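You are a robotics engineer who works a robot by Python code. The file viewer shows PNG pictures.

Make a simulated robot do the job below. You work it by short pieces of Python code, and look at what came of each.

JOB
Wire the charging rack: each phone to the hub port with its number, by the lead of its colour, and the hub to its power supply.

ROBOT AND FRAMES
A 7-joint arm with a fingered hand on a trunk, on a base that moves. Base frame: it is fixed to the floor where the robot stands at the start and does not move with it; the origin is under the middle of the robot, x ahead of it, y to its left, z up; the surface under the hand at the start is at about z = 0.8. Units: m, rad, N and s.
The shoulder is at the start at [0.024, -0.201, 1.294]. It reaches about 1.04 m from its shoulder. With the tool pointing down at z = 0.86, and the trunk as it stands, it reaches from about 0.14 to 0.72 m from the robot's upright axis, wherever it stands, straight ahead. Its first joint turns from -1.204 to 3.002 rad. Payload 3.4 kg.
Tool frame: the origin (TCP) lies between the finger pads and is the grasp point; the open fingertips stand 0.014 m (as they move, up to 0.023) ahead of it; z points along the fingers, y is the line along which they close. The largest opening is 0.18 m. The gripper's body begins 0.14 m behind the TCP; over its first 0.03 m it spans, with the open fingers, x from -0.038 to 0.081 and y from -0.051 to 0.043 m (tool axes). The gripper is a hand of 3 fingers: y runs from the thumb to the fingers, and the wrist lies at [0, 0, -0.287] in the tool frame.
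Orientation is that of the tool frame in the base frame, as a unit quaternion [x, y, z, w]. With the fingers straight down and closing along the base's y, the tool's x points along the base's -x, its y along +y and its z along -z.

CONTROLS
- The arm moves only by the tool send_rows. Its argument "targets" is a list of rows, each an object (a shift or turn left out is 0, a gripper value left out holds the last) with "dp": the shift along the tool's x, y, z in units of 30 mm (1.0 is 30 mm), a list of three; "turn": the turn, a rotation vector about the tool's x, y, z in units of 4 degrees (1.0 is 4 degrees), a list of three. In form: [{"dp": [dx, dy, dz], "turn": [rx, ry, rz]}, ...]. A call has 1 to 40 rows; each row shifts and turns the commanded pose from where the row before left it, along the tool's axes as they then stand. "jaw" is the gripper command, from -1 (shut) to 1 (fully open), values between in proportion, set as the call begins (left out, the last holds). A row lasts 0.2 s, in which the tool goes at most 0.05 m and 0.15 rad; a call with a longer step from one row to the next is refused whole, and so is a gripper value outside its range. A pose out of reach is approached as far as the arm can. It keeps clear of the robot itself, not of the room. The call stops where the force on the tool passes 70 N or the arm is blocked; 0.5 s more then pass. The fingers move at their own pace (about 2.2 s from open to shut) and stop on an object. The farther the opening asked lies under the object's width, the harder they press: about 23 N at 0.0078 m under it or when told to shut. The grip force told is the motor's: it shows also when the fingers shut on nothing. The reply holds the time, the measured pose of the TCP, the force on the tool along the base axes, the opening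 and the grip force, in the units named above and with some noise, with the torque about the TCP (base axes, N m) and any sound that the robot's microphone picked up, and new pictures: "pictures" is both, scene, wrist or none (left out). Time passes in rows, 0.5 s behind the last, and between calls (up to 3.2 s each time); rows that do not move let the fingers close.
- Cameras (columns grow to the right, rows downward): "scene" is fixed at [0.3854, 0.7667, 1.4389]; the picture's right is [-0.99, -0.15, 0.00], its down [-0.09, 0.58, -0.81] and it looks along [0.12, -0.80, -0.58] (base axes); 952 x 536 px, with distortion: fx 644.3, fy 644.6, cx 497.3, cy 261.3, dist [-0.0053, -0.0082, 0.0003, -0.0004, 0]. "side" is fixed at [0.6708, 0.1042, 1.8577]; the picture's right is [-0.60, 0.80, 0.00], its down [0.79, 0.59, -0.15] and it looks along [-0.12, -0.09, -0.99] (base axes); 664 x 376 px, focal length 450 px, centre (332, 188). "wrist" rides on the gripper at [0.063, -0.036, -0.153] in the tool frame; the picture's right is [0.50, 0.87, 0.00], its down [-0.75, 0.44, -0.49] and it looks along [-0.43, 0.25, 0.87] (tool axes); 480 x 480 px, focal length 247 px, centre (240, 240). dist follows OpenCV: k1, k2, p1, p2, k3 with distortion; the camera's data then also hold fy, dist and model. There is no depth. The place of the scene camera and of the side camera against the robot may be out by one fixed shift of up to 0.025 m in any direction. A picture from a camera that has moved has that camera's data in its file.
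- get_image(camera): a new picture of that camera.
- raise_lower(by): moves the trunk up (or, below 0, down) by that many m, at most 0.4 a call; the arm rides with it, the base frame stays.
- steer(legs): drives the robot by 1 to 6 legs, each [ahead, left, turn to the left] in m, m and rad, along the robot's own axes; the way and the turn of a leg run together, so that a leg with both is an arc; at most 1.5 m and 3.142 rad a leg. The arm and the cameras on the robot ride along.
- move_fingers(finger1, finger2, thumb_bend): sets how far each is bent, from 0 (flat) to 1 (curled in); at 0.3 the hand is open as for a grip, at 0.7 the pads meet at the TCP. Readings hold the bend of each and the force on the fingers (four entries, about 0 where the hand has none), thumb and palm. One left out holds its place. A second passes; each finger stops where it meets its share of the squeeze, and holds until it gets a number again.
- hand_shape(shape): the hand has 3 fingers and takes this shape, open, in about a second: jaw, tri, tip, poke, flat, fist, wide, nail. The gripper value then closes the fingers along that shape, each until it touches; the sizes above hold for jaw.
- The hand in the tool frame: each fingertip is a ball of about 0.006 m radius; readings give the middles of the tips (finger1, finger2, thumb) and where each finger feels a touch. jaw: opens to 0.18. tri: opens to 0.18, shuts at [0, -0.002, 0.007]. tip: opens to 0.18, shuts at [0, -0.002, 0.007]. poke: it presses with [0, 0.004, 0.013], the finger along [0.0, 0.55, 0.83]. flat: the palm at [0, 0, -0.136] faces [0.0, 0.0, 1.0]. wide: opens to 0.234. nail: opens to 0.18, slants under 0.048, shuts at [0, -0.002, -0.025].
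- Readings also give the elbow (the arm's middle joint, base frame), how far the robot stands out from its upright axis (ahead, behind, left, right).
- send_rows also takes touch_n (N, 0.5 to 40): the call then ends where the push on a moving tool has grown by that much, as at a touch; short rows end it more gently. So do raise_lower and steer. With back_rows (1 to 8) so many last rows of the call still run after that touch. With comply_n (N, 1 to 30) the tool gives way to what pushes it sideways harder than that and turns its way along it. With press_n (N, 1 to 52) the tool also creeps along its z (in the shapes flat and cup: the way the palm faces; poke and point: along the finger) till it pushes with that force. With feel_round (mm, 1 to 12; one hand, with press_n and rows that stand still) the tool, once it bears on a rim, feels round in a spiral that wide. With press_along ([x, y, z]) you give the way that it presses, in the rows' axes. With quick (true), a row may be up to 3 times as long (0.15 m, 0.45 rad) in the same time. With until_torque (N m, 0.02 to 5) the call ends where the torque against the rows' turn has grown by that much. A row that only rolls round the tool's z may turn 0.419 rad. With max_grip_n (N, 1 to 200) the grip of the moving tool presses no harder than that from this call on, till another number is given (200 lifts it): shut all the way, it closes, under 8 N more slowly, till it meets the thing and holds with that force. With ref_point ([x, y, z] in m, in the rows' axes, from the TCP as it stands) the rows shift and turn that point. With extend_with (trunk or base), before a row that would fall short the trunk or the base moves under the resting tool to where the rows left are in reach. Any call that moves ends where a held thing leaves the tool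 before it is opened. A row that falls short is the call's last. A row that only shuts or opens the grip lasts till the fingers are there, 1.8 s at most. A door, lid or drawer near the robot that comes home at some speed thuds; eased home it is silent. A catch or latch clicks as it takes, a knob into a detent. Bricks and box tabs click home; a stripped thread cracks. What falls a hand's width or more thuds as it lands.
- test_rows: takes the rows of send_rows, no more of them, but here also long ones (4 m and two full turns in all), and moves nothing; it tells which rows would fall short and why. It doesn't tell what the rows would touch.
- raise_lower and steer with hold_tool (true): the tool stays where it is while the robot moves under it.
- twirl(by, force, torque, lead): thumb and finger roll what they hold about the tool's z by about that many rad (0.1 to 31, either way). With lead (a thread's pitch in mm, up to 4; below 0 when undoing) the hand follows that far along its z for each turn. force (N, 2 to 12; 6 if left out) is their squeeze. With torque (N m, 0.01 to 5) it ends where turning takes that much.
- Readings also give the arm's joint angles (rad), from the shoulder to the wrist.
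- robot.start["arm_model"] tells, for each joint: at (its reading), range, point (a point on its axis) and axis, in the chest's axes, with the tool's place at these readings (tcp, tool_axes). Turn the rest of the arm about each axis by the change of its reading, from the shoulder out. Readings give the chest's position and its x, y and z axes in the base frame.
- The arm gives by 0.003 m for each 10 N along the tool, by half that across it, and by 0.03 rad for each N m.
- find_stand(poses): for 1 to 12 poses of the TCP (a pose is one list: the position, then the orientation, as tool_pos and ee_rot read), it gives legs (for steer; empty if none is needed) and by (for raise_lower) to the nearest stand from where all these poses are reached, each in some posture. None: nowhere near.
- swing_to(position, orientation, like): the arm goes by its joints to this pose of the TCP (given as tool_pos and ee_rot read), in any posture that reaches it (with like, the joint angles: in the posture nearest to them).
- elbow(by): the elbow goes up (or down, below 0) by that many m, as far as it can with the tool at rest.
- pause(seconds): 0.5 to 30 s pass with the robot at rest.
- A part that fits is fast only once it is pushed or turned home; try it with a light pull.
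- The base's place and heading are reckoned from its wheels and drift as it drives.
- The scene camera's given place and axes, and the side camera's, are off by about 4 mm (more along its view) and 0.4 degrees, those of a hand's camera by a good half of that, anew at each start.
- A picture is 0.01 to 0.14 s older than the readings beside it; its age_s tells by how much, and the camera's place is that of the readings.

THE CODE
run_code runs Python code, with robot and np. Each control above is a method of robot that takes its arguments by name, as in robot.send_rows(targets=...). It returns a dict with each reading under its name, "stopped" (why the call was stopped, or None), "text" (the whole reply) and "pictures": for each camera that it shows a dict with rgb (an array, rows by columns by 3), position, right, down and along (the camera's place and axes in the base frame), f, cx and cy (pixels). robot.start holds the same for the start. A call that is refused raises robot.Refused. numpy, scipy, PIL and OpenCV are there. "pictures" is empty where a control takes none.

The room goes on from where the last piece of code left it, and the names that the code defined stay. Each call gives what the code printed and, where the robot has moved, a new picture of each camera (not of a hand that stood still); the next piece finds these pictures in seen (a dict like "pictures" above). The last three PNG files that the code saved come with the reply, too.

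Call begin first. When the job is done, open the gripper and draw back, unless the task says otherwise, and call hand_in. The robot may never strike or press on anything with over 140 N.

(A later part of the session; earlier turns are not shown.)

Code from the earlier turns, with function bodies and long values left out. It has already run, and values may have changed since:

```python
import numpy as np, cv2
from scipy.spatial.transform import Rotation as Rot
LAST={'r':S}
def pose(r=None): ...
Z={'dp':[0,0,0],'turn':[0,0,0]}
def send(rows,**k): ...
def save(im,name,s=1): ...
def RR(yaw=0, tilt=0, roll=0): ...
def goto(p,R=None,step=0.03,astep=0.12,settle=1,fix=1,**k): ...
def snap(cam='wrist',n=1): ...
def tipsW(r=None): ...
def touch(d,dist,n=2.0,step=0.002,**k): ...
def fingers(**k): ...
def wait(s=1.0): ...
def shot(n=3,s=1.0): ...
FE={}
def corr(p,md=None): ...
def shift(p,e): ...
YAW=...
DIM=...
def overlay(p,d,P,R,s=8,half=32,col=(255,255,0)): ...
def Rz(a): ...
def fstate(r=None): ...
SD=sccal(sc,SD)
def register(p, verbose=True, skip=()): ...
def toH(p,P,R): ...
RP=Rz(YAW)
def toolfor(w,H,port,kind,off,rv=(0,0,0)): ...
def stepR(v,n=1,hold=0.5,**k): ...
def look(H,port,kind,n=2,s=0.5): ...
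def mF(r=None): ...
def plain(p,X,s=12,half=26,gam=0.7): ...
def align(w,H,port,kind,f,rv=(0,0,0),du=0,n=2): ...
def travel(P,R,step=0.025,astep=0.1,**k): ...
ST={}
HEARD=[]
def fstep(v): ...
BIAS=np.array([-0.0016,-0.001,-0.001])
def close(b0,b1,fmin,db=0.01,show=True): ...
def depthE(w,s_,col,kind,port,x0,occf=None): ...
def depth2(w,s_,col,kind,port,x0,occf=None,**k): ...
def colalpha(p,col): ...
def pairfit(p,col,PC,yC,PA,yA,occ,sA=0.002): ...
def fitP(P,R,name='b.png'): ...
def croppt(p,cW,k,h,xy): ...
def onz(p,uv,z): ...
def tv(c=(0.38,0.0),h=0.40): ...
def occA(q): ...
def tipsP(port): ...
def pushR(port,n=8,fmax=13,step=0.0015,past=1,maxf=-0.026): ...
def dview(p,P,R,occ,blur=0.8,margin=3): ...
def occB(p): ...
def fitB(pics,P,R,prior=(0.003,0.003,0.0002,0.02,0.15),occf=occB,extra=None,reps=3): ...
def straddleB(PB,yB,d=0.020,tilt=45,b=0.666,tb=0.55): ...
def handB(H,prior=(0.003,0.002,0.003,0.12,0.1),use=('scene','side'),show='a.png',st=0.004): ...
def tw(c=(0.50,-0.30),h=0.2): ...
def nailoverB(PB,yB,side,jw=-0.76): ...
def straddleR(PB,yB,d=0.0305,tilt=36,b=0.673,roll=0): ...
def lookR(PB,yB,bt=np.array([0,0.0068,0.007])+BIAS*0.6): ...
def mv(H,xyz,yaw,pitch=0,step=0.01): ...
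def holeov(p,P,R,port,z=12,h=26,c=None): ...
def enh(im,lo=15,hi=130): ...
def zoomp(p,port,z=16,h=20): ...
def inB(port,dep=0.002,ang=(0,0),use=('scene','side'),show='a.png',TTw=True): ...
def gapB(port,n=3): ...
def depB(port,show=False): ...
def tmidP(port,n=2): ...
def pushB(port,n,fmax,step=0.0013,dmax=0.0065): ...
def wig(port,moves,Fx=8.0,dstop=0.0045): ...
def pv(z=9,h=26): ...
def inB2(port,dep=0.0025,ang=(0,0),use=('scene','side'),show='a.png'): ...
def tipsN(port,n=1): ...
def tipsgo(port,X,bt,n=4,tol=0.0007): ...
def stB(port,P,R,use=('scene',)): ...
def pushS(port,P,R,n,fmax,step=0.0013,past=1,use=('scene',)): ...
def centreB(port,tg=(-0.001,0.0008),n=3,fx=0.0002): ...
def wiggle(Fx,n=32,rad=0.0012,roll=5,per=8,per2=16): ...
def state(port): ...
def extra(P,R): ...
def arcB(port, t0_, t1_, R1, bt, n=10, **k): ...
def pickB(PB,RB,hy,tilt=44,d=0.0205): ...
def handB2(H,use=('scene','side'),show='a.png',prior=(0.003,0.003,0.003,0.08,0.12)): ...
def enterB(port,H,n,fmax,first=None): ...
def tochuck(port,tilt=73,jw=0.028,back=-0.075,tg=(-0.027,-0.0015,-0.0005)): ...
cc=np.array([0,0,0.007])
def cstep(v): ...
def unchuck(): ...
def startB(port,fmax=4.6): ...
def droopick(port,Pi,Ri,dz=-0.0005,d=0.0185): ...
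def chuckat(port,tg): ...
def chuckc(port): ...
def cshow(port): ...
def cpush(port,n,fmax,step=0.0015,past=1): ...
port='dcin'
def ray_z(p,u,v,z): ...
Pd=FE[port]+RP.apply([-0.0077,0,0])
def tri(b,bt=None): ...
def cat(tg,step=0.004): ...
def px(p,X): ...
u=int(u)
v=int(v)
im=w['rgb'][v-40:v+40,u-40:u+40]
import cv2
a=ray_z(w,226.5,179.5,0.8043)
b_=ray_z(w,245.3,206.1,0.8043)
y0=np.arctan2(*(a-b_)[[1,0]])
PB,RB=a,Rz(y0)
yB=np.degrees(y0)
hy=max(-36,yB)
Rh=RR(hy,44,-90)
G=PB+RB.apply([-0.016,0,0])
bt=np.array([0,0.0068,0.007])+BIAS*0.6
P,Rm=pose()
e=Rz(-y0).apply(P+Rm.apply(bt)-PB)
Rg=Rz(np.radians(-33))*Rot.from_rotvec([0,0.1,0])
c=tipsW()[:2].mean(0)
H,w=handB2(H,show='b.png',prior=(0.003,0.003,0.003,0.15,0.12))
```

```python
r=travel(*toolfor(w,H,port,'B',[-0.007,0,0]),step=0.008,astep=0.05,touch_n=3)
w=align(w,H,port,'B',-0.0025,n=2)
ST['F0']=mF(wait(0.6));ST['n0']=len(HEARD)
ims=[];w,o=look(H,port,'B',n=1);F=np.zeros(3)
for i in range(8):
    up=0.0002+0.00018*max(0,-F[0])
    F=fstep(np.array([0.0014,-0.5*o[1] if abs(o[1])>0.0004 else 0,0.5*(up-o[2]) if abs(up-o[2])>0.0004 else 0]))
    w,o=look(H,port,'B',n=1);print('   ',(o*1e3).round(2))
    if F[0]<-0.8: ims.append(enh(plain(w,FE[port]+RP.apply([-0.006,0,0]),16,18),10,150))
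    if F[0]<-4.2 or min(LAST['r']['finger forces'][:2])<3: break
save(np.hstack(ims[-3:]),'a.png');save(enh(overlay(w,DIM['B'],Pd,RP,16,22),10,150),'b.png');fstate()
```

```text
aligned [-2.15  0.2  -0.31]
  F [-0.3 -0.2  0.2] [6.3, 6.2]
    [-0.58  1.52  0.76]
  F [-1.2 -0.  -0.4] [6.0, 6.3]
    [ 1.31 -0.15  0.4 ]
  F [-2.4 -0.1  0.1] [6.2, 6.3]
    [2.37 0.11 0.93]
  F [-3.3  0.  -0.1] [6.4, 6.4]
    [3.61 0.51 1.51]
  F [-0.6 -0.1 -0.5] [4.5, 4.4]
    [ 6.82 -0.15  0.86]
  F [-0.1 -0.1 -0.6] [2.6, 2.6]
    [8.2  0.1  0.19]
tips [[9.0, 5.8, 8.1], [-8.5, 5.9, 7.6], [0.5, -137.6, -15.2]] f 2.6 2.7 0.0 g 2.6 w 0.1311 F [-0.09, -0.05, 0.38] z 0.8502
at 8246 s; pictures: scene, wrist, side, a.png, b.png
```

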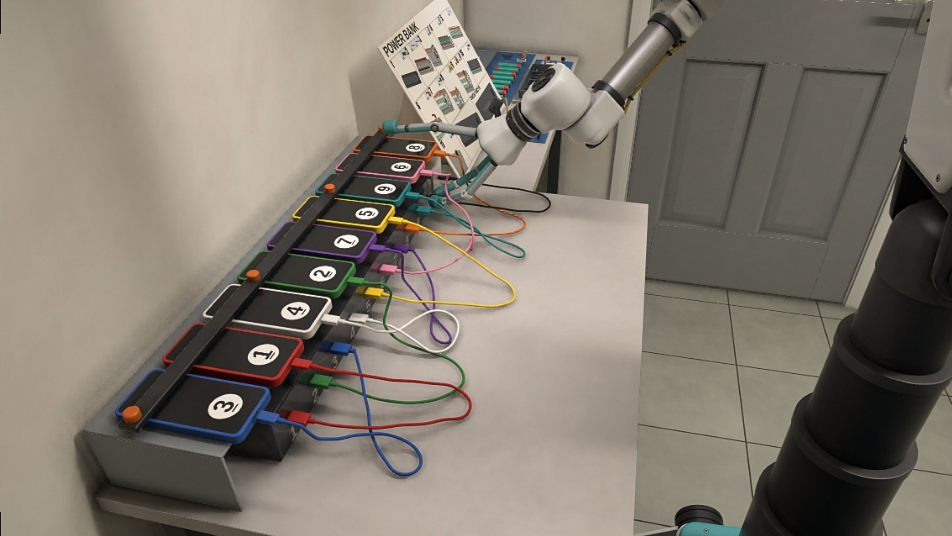

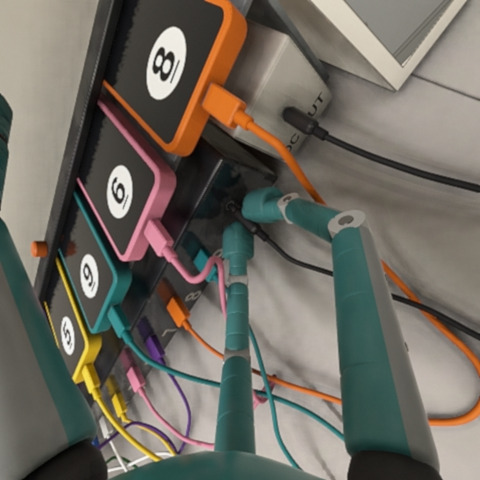

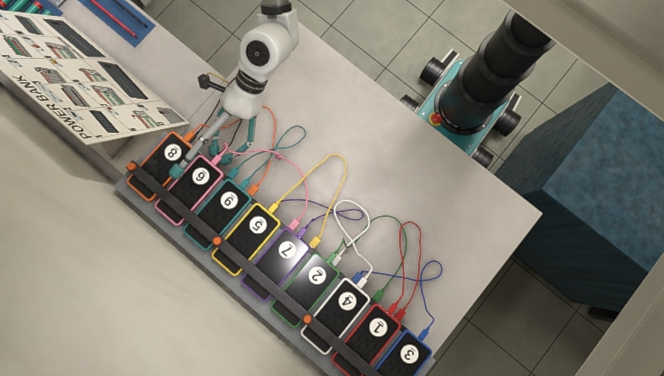

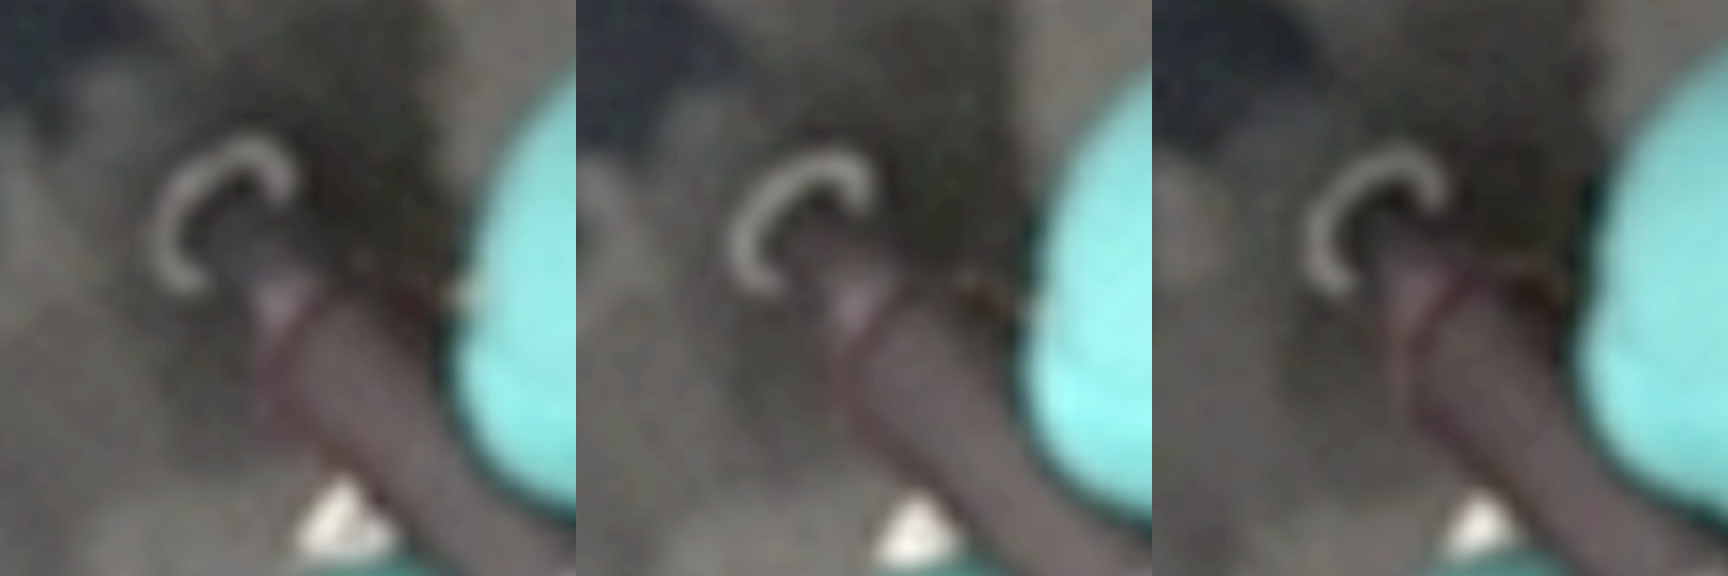

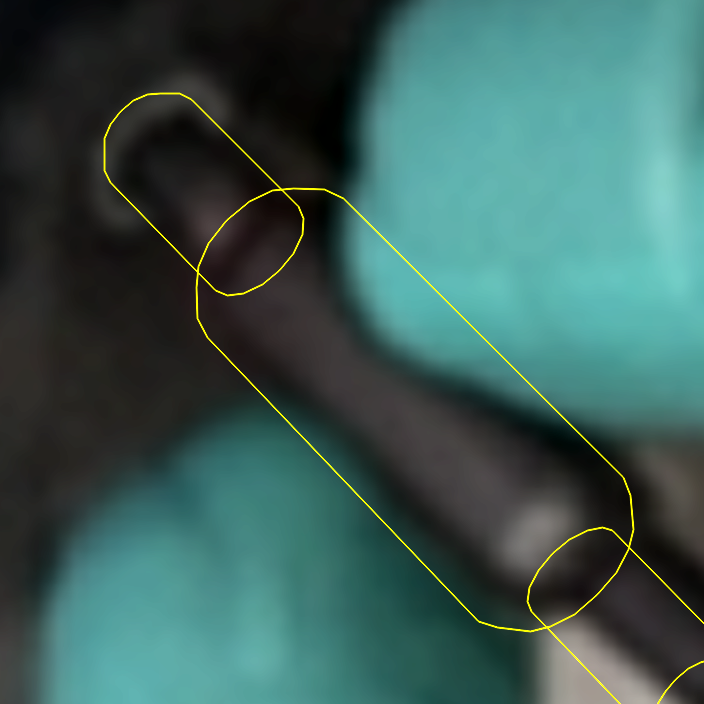

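```python
close(0.696,0.696,1)
for i in range(5):
    F=fstep(np.array([0.0012,0,0.0002]))
    if F[0]<-4.3 or min(LAST['r']['finger forces'][:2])<2: break
for i in range(4):
    if F[0]>-2.2: break
    F=fstep(np.array([-0.0015,0,-0.0002]))
w=register(corr(shot(1,0.5)),False);im0=enh(overlay(w,DIM['B'],Pd,RP,12,28),10,150)
fingers(finger1=0.683,finger2=0.683);fingers(finger1=0.664,finger2=0.664)
stepR([-0.022,0,0],n=4,hold=0)
w=register(corr(shot(1,0.5)),False);s_=shift(snap('scene',2),SD)
save(np.hstack([im0,enh(overlay(w,DIM['B'],Pd,RP,12,28),10,170),enh(overlay(s_,DIM['B'],Pd,RP,21,16),10,170)]),'a.png')
```

```text
0.696 [[7.8, 3.3, 7.4], [-7.7, 5.8, 7.4]] [3.5, 3.8] [0.69, 0.69] [0.8431 0.8411]
  F [-1.2 -0.1 -0.2] [3.7, 3.9]
  F [-1.3 -0.2 -0.3] [3.4, 3.2]
  F [-1.7  0.3  0.1] [3.2, 3.5]
  F [-3.   0.1 -0.3] [3.4, 3.6]
  F [-2.8  0.   0. ] [3.6, 3.6]
  F [-2.6  0.6 -0.2] [3.3, 3.9]
  F [ 0.1  0.3 -0.8] [3.3, 3.4]
at 8260 s; pictures: scene, wrist, side
```

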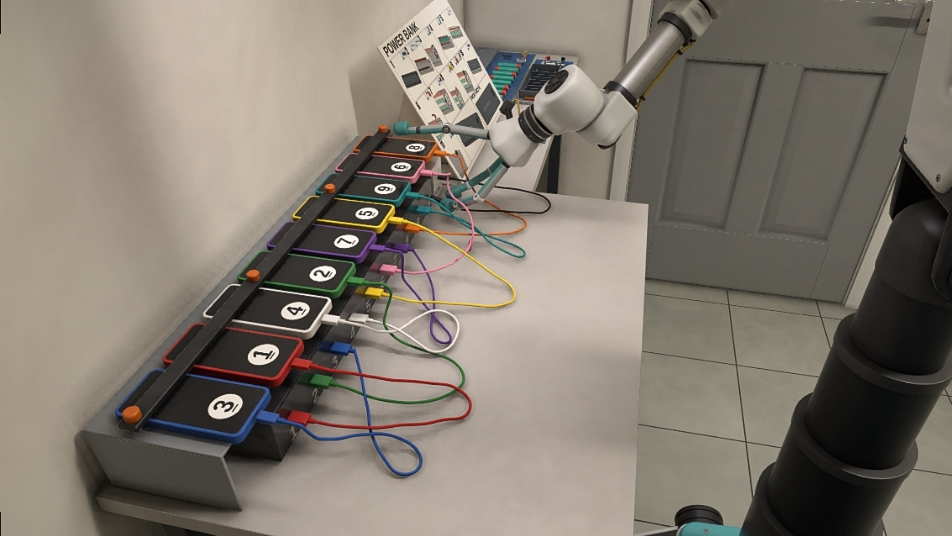

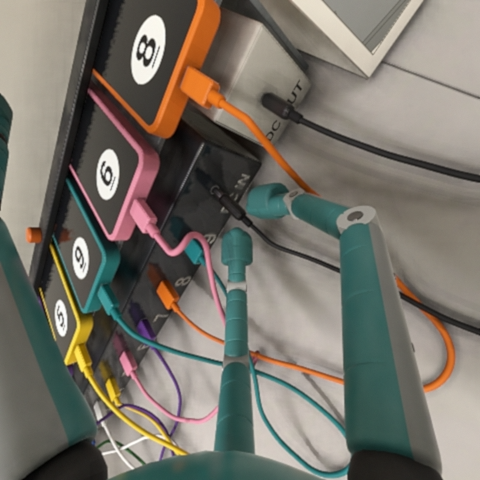

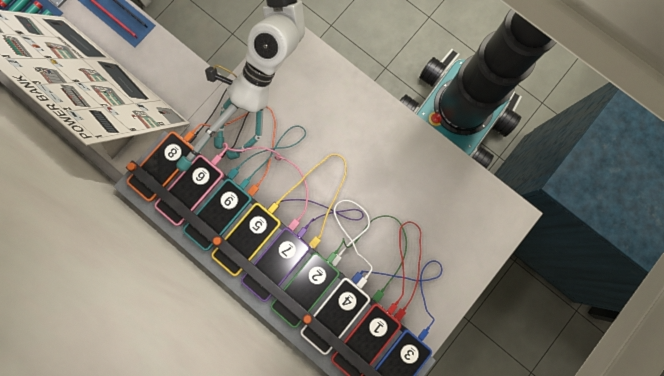

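```python
save(np.hstack([enh(overlay(w,DIM['B'],Pd,RP,12,28),10,170),enh(overlay(s_,DIM['B'],Pd,RP,21,16),10,170)]),'c.png')
tochuck(port,jw=0.019,back=-0.07,tg=(0,-0.001,-0.003))
w=corr(shot(1,0.5));s_=shift(snap('scene',2),SD)
save(np.hstack([enh(overlay(w,DIM['B'],Pd,RP,12,28),10,170),enh(overlay(s_,DIM['B'],Pd,RP,21,16),10,170)]),'b.png')
```

```text
None
None
tips [[16.9, 7.9, 7.2], [-16.4, 8.1, 8.4], [-0.2, -18.9, 7.4]] f 0.0 0.0 0.0 g 0.1 w 0.0254 F [0.02, -0.02, 0.08] z 0.8471
q [0.43, 1.11, -1.46, 1.5, -1.16, -0.84, -0.57] elbow [0.13, -0.38, 1.2]
None [[ 0.6212 -0.2578  0.8302]
 [ 0.6243 -0.2246  0.8296]
 [ 0.6301 -0.2411  0.8558]]
at 8272 s; pictures: scene, wrist, side, c.png, a.png, b.png
```

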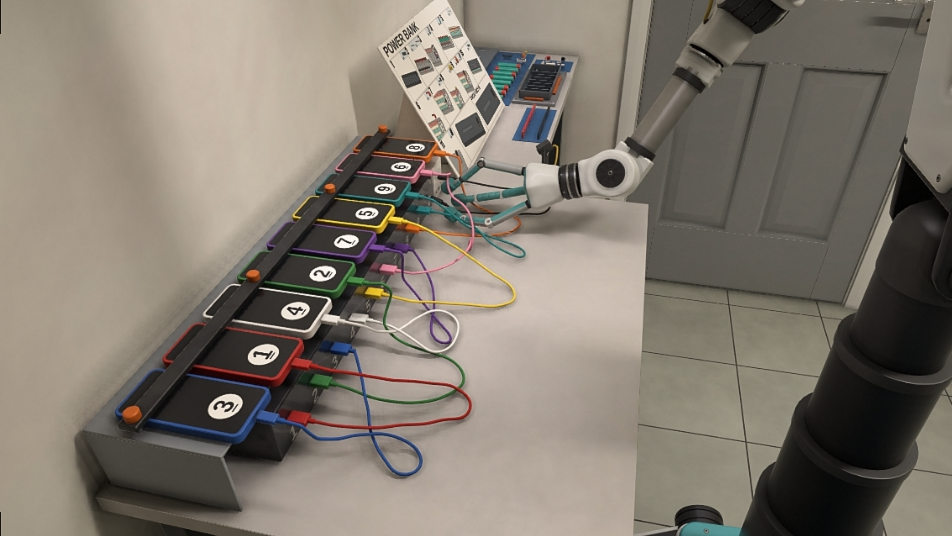

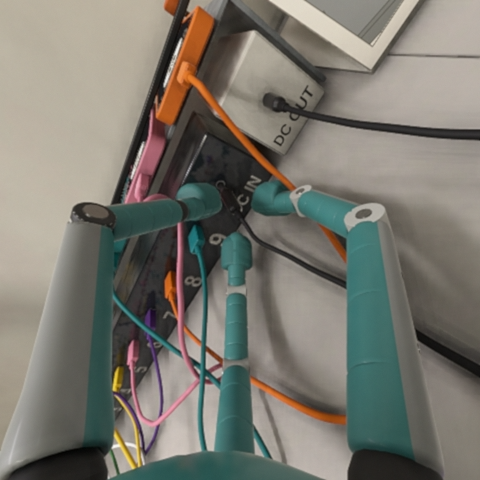

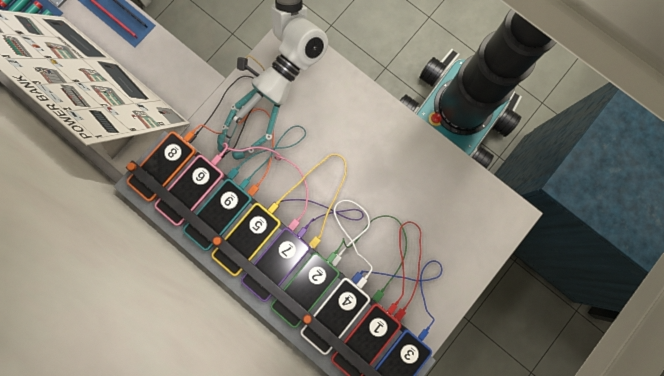

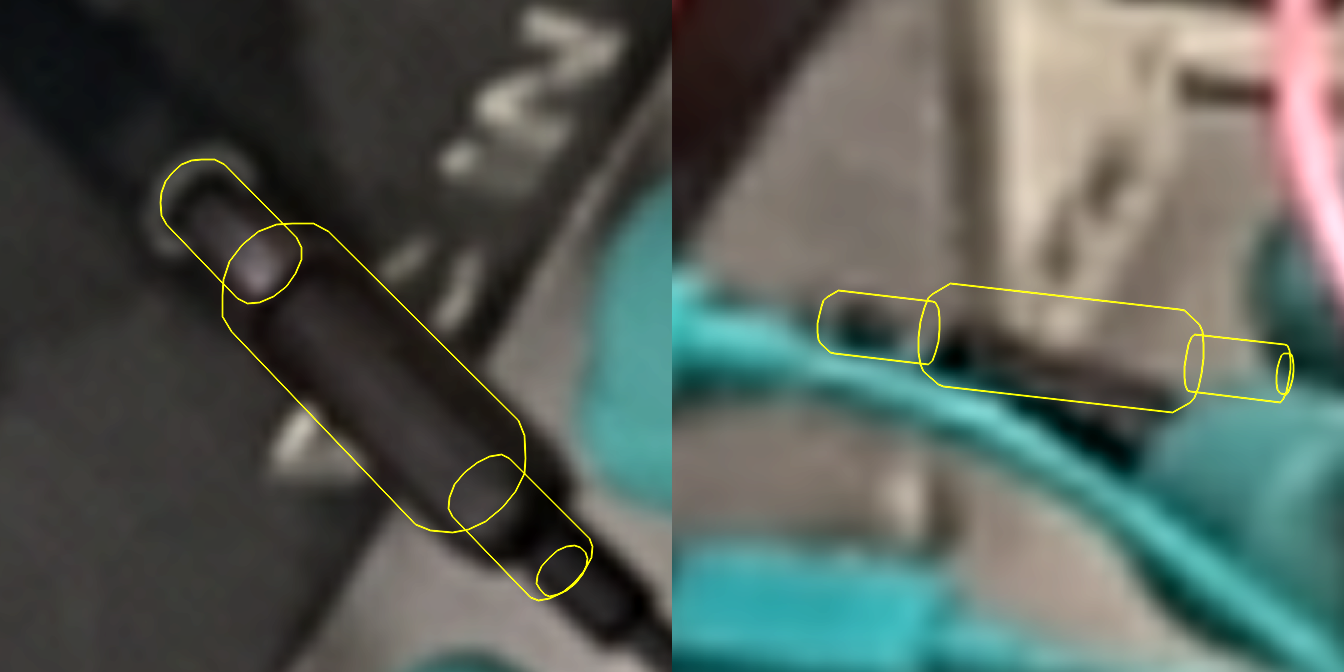

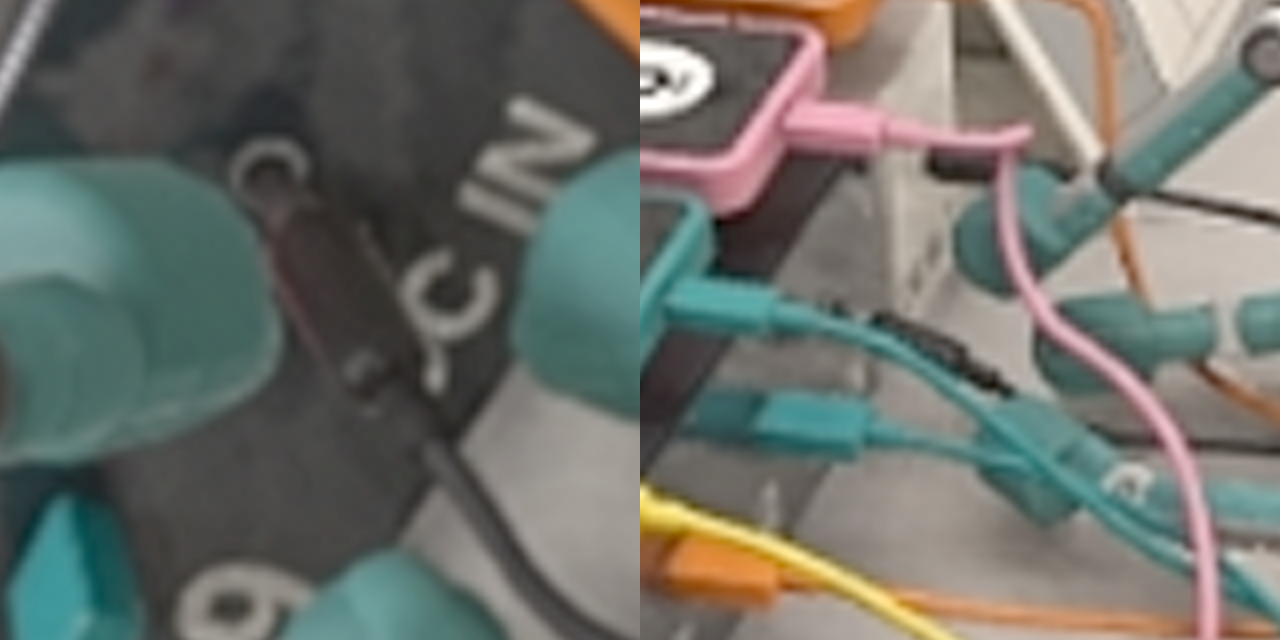

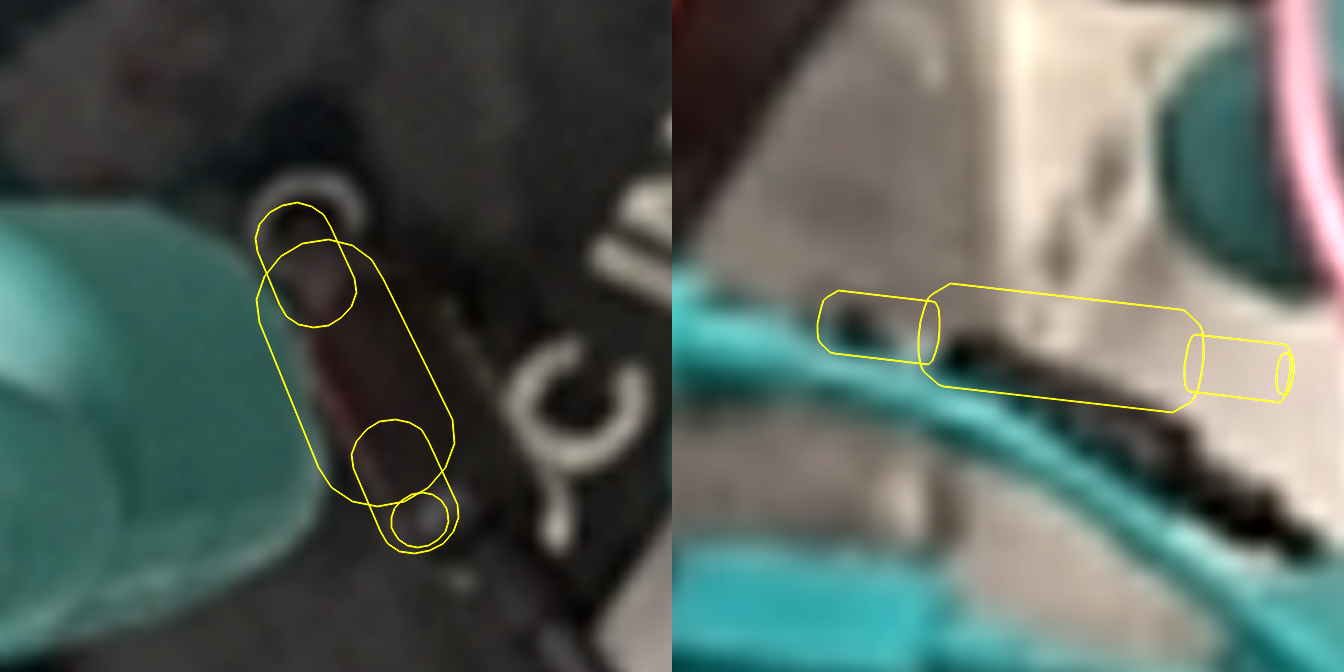

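```python
Rh=RR(np.degrees(YAW),73,-90)
send([Z],max_grip_n=24)
fingers(finger1=0.652,finger2=0.652,thumb_bend=0.615)
cat((-0.046,0.002,-0.0145),0.005)
cat((-0.0255,0.002,-0.0145),0.005)
fingers(finger1=0.675,finger2=0.675);fingers(finger1=0.688,finger2=0.688);fstate()
cat((-0.0250,0.0015,-0.008),0.002)
cat((-0.0235,-0.0003,-0.0025),0.0015);wait(0.5);fstate()
P,R=pose();print((RP.inv().apply(P+R.apply(cc)-FE[port])*1e3).round(1))
w=corr(shot(1,0.5));s_=shift(snap('scene',2),SD)
save(np.hstack([enh(overlay(w,DIM['B'],Pd,RP,12,28),10,170),enh(overlay(s_,DIM['B'],Pd,RP,21,16),10,170)]),'b.png')
```

```text
at [-46.7   3.4 -15.4] None [-0.3, -0.3, 0.9]
at [-24.1   3.2 -14.9] None [-0.1, 0.4, 1.0]
tips [[10.0, 5.8, 7.3], [-10.1, 4.5, 7.4], [-0.1, -26.4, 6.4]] f 0.1 0.0 0.0 g 0.1 w 0.0184 F [-0.08, -0.02, 0.08] z 0.8259
at [-26.    0.   -9.2] None [-0.1, -0.3, -1.5]
at [-24.   -1.7  -1.8] None [0.3, 0.5, 0.2]
tips [[9.8, 6.3, 7.7], [-10.1, 4.5, 7.4], [-0.1, -26.4, 6.4]] f 0.1 0.3 0.0 g 0.0 w 0.0187 F [-0.01, 0.14, -0.41] z 0.8394
[-23.9  -1.8  -1.6]
at 8281 s; pictures: scene, wrist, side, b.png
```

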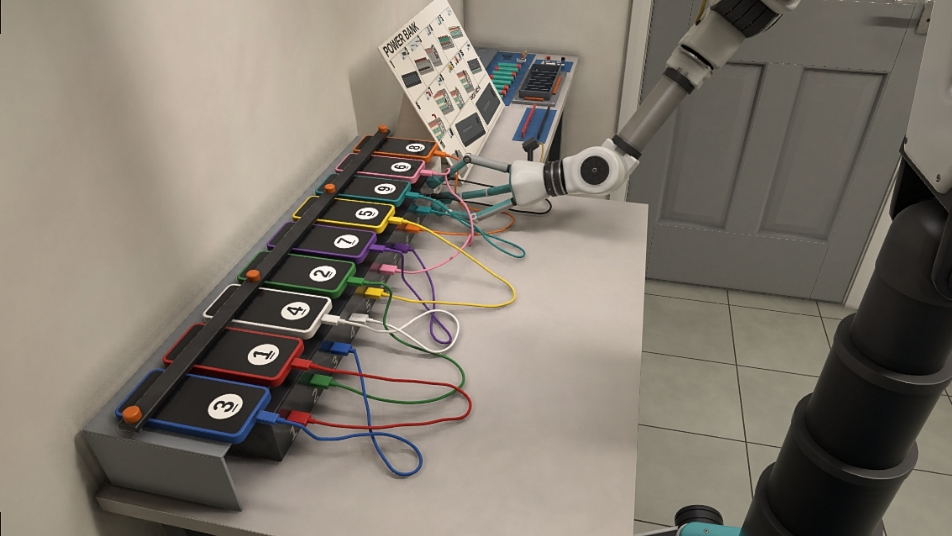

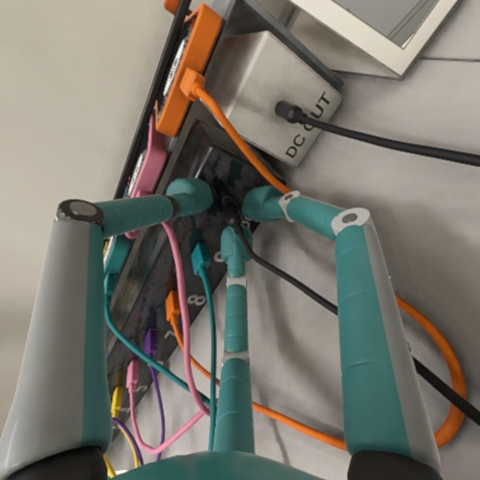

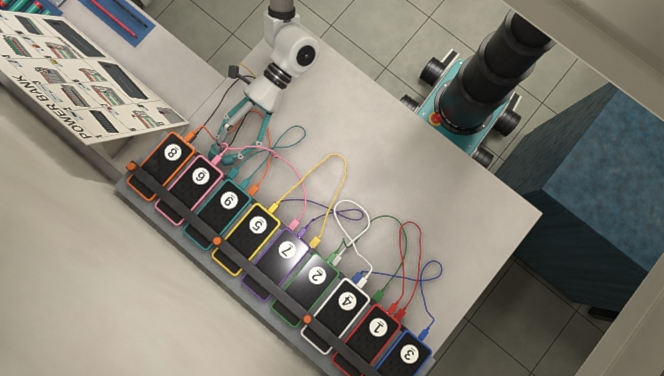

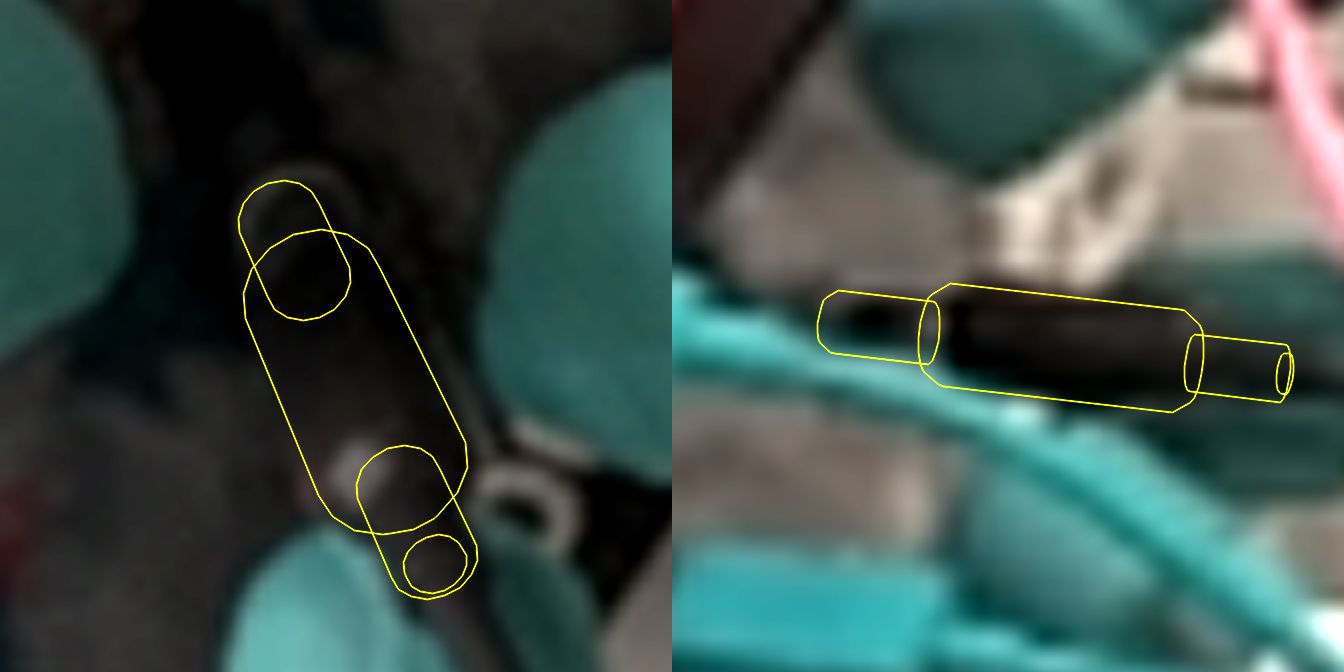

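```python
stepR([0.002,0.0005,-0.0003],hold=0);stepR([0.002,0.0003,0],hold=0);wait(0.5);fstate()
P,R=pose();print((RP.inv().apply(P+R.apply(cc)-FE[port])*1e3).round(1))
w=corr(shot(1,0.5));s_=shift(snap('scene',3),SD)
save(np.hstack([enh(overlay(w,DIM['B'],Pd,RP,12,28),5,110),enh(overlay(s_,DIM['B'],Pd,RP,21,16),10,170)]),'b.png')
```

```text
tips [[9.8, 6.3, 7.7], [-10.1, 4.5, 7.4], [-0.1, -26.4, 6.4]] f 0.2 0.3 0.0 g 0.1 w 0.0187 F [-0.68, -0.35, -0.29] z 0.8391
[-19.4  -0.4  -1.9]
at 8283 s; pictures: scene, wrist, side, b.png
```

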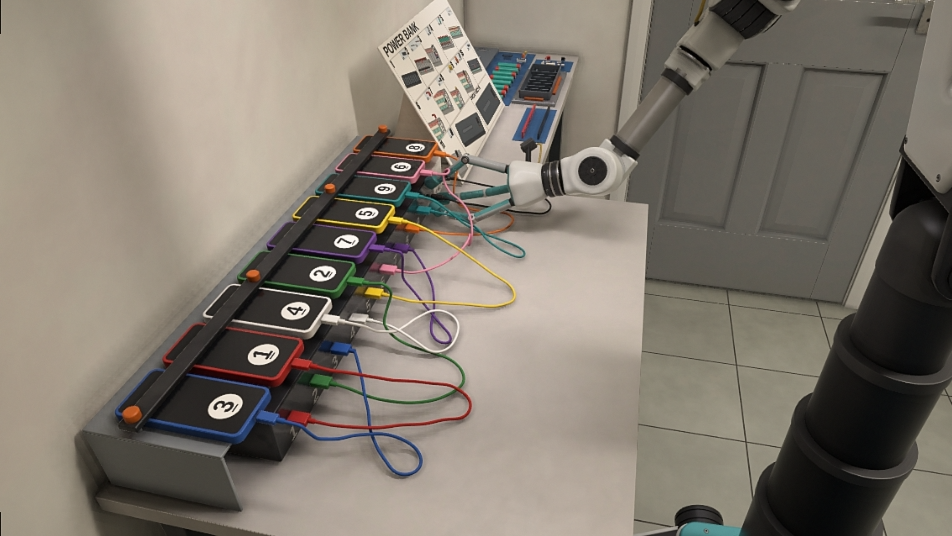

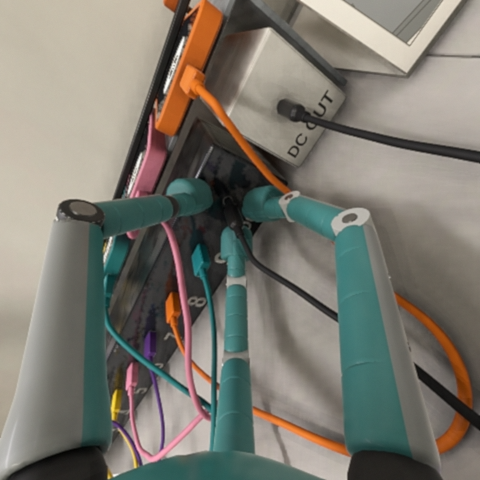

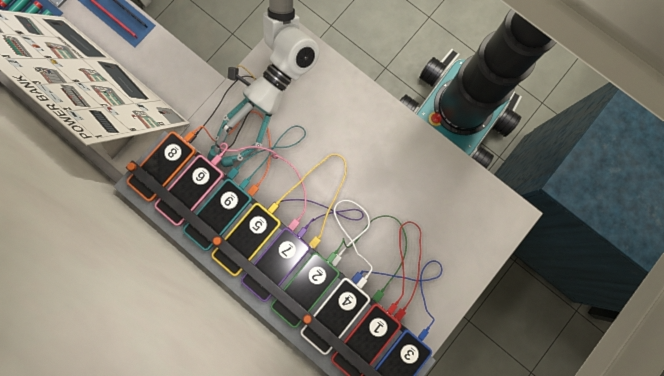

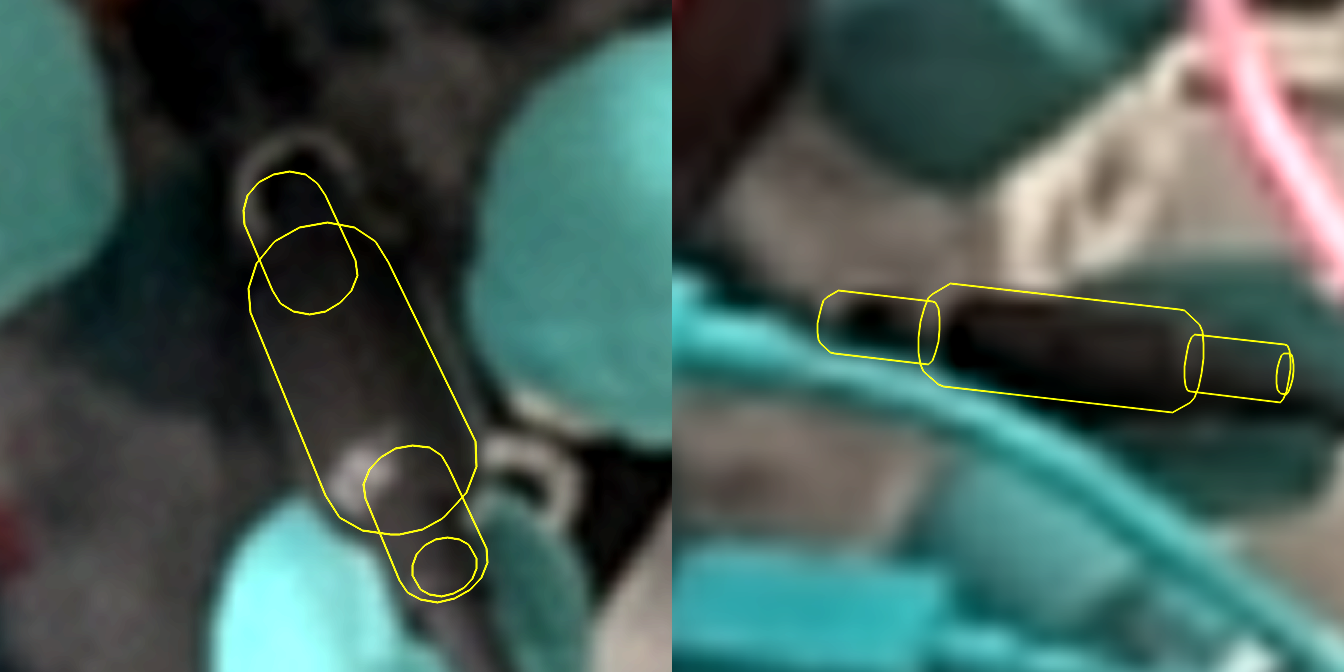

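```python
ST['F0']=mF(wait(0.5));ST['n0']=len(HEARD)
fingers(thumb_bend=0.662);fstate()
P,R=pose();dp=R.inv().apply(RP.apply([0.0004,-0.00005,0]))/0.03
send([{'dp':list(dp)}]*5,jaw=-1,max_grip_n=5);wait(0.5);fstate();print(chuckc(port)*1e3)
F,c=cstep([0.001,0,0])
send([Z]*2,jaw=-1,max_grip_n=8);fstate()
for i in range(5):
    F,c=cstep([0.0013,0,0]);t=np.array(LAST['r']['fingertips'])*1e3;print('     tips y',t[:,1].round(1))
    if F[0]<-6 or t[2,1]>-6 or not np.isfinite(c).all() or c[0]>-0.0135: break
fstate()
w=corr(shot(1,0.5));s_=shift(snap('scene',3),SD)
save(np.hstack([enh(overlay(w,DIM['B'],Pd,RP,12,28),5,110),enh(overlay(s_,DIM['B'],Pd,RP,21,16),10,170)]),'b.png')
```

```text
tips [[9.8, 6.3, 7.7], [-10.1, 4.5, 7.4], [-0.3, -15.0, 6.9]] f 0.1 0.2 0.1 g 0.9 w 0.0088 F [-0.55, 0.26, -0.16] z 0.8392
tips [[7.2, 5.7, 7.5], [-4.7, 3.9, 6.9], [-0.1, -12.1, 7.6]] f 3.6 3.0 5.6 g 3.2 w 0.0074 F [-0.95, 0.81, 1.11] z 0.8398
[-17.4794  -3.1911   2.3447]
  F [-1.9  0.7  2.1] 4.8 3.7 7.1 c [-16.1  -2.2   2.3] []
tips [[5.6, 4.4, 7.6], [-4.4, 3.1, 5.9], [-0.1, -12.1, 7.6]] f 6.6 6.2 10.0 g 8.0 w 0.007 F [-2.54, 0.54, 1.41] z 0.8398
  F [-2.9  0.4  2.8] 6.7 6.3 10.5 c [-15.5  -1.5   1.3] []
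     tips y [  4.4   3.2 -12.1]
  F [-4.1  0.5  3.8] 6.9 6.3 11.1 c [-15.   -0.3   1.4] []
     tips y [  6.    3.2 -12.1]
  F [-5.   0.8  3.8] 7.0 6.5 11.7 c [-14.2  -0.1   0.9] []
     tips y [  6.    3.2 -12.1]
  F [-6.1  0.9  3.2] 6.9 6.7 11.1 c [-13.1  -1.2   1.4] []
     tips y [  6.    3.  -10.9]
tips [[5.0, 6.0, 7.0], [-3.7, 3.0, 5.6], [-0.7, -10.9, 7.4]] f 6.9 6.7 11.1 g 7.8 w 0.0072 F [-6.24, 1.34, 2.48] z 0.8399
at 8293 s; pictures: scene, wrist, side, b.png
```

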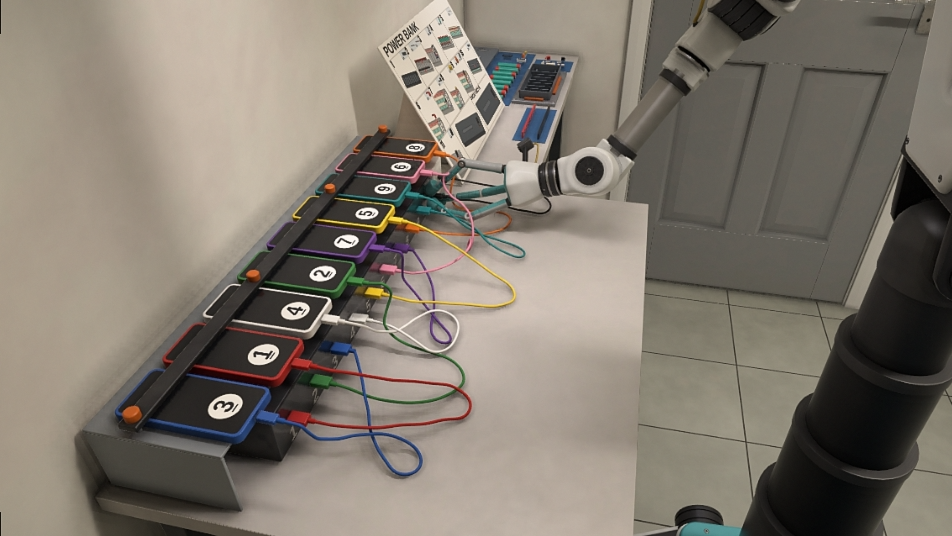

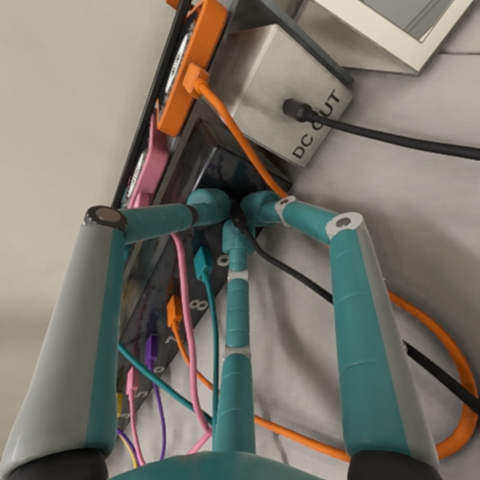

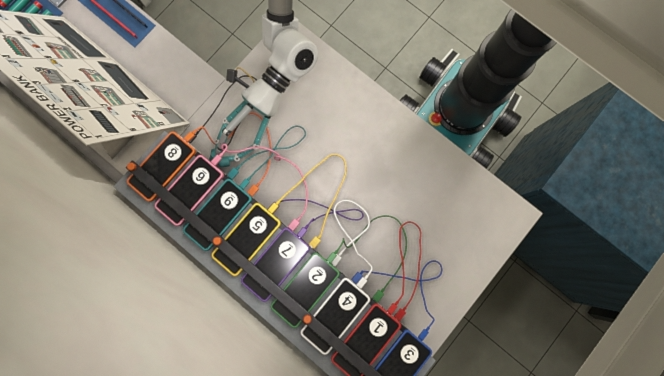

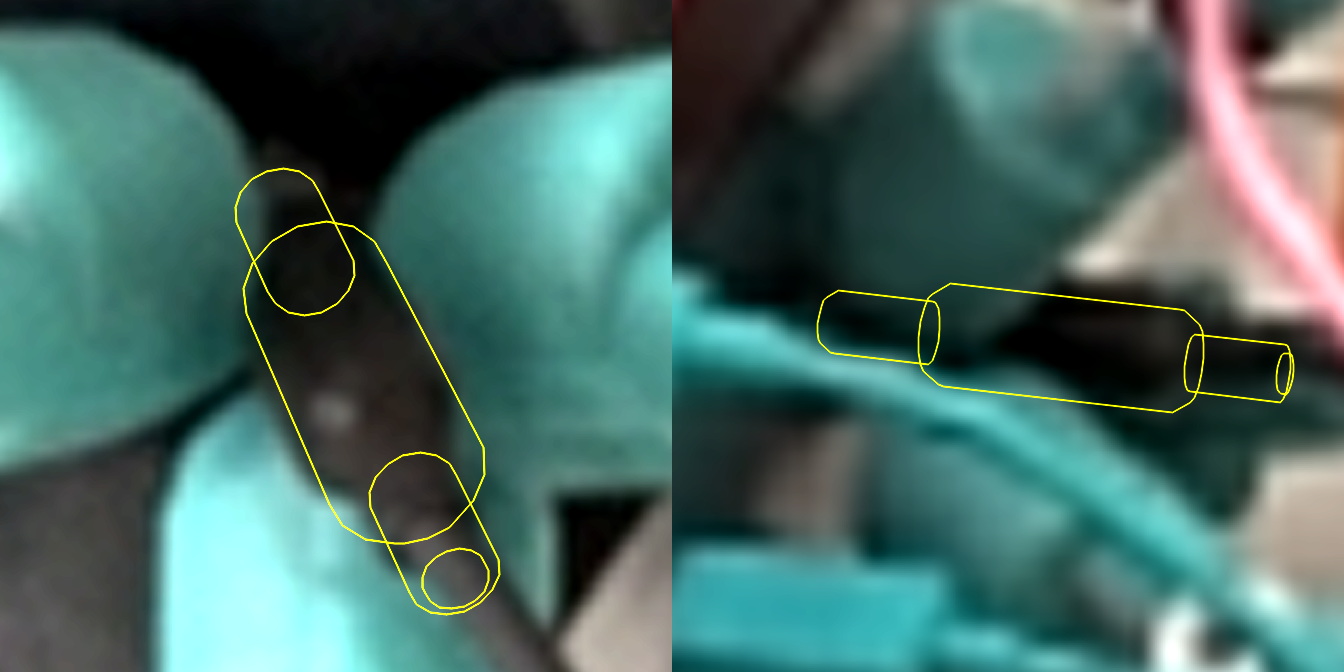

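```python
for i in range(3):
    F,c=cstep([-0.0017,0,-0.0004])
    if F[0]>-2.2: break
send([Z],max_grip_n=24)
fingers(finger1=0.684,finger2=0.684,thumb_bend=0.655);fingers(finger1=0.665,finger2=0.665,thumb_bend=0.635);fstate()
cat((-0.0265,-0.0005,-0.0065),0.004)
s0=shift(snap('scene',2),SD)
fingers(finger1=0.692,finger2=0.692);fstate()
cat((-0.0250,-0.0005,-0.0033),0.0015);wait(0.5);fstate()
P,R=pose();print((RP.inv().apply(P+R.apply(cc)-FE[port])*1e3).round(1))
w=corr(shot(1,0.5));s_=shift(snap('scene',2),SD)
save(np.hstack([enh(overlay(w,DIM['B'],Pd,RP,12,28),5,110),enh(overlay(s_,DIM['B'],Pd,RP,21,16),10,170)]),'b.png')
```

```text
F [-2.6  0.9  3. ] 6.8 6.2 10.8 c [-13.3  -0.2   1.4] []
  F [-0.4  0.7  3. ] 6.8 5.9 10.7 c [-15.3  -0.5   0.2] []
tips [[12.1, 8.5, 9.1], [-14.1, 8.4, 8.0], [-0.1, -22.2, 7.7]] f 0.1 0.0 0.0 g 0.0 w 0.0177 F [0.02, -0.05, -0.01] z 0.8368
at [-26.7   0.3  -4.8] None [0.5, -0.6, 0.3]
tips [[7.0, 3.3, 7.8], [-8.5, 4.1, 8.3], [-0.1, -22.2, 7.7]] f 0.1 0.0 0.1 g 0.1 w 0.0118 F [0.15, 0.23, -0.04] z 0.8362
at [-26.9  -2.5  -2.9] None [-0.6, 0.2, -0.6]
tips [[7.0, 3.3, 7.8], [-8.5, 4.1, 8.3], [-0.1, -22.2, 7.7]] f 0.0 0.1 0.0 g 0.1 w 0.0118 F [-0.03, 0.14, -0.56] z 0.8381
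[-27.   -2.7  -2.9]
at 8301 s; pictures: scene, wrist, side, b.png
```

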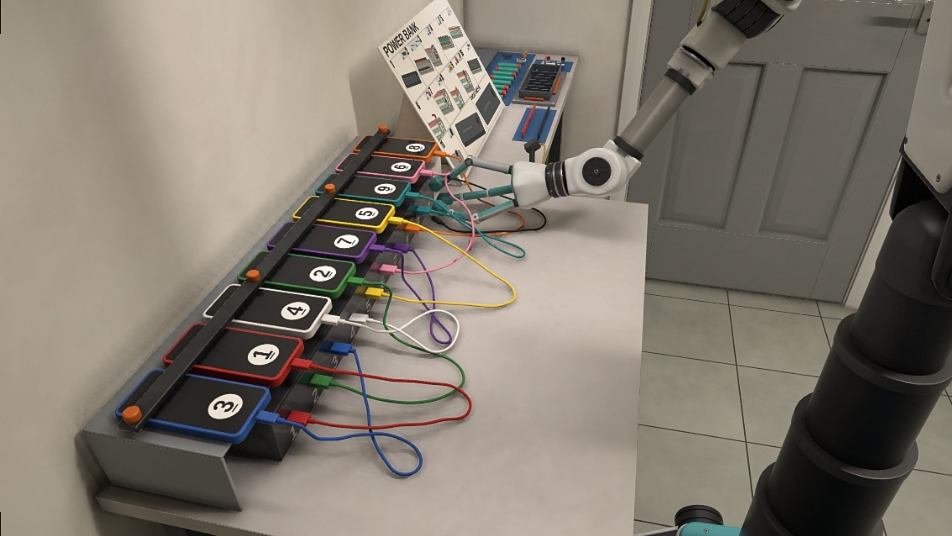

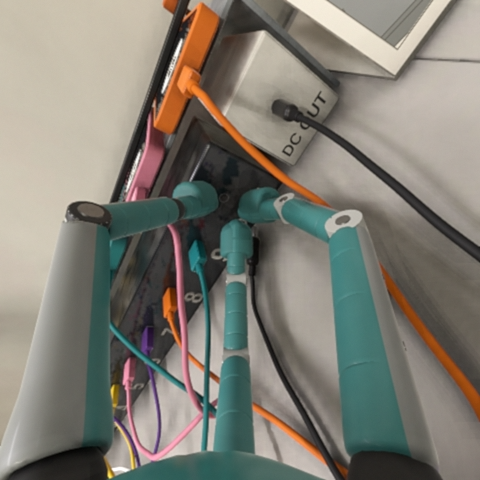

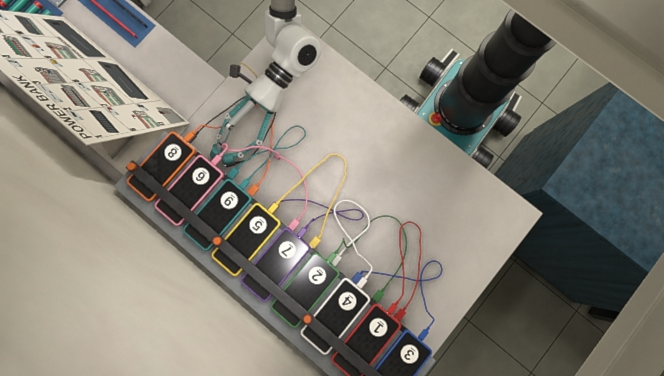

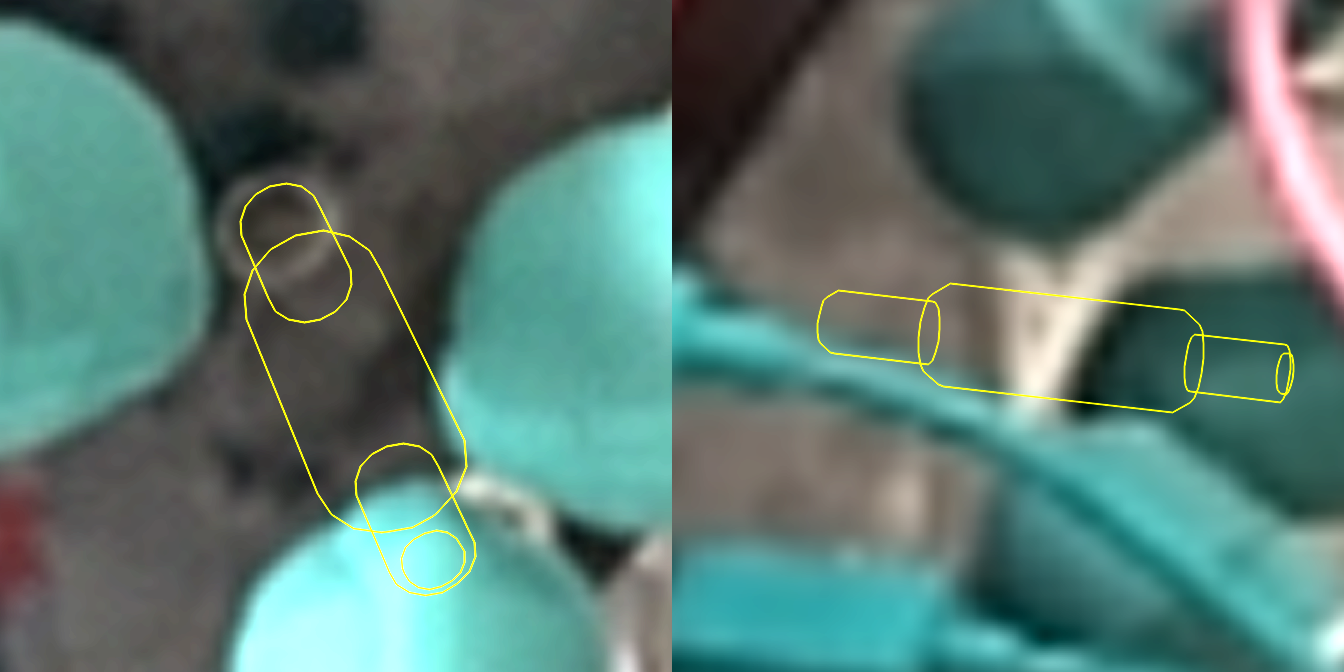

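```python
fingers(finger1=0.664,finger2=0.664)
cat((-0.085,-0.002,0.004),0.02)
Rh=RR(-15,44,-90)
r=travel(FE[port]+RP.apply([-0.085,0.0,0.012]),Rh,step=0.015,astep=0.13,touch_n=4)
for i in range(3):
    r=fingers(finger1=0.662,finger2=0.662,thumb_bend=0.0)
    if r['bend'][2]<0.02: break
w=corr(shot(1,0.5));c=np.array([0.64,-0.24,0.8043])
u,v=px(w,c);u=int(u);v=int(v);im=w['rgb'][v-40:v+40,u-40:u+40]
save(cv2.resize(im,None,fx=8,fy=8,interpolation=cv2.INTER_CUBIC),'a.png');print(u-40,v-40)
```

```text
at [-83.4  -1.3   3. ] None [0.1, -0.5, 0.1]
187 156
at 8309 s; pictures: scene, wrist, side, a.png
```

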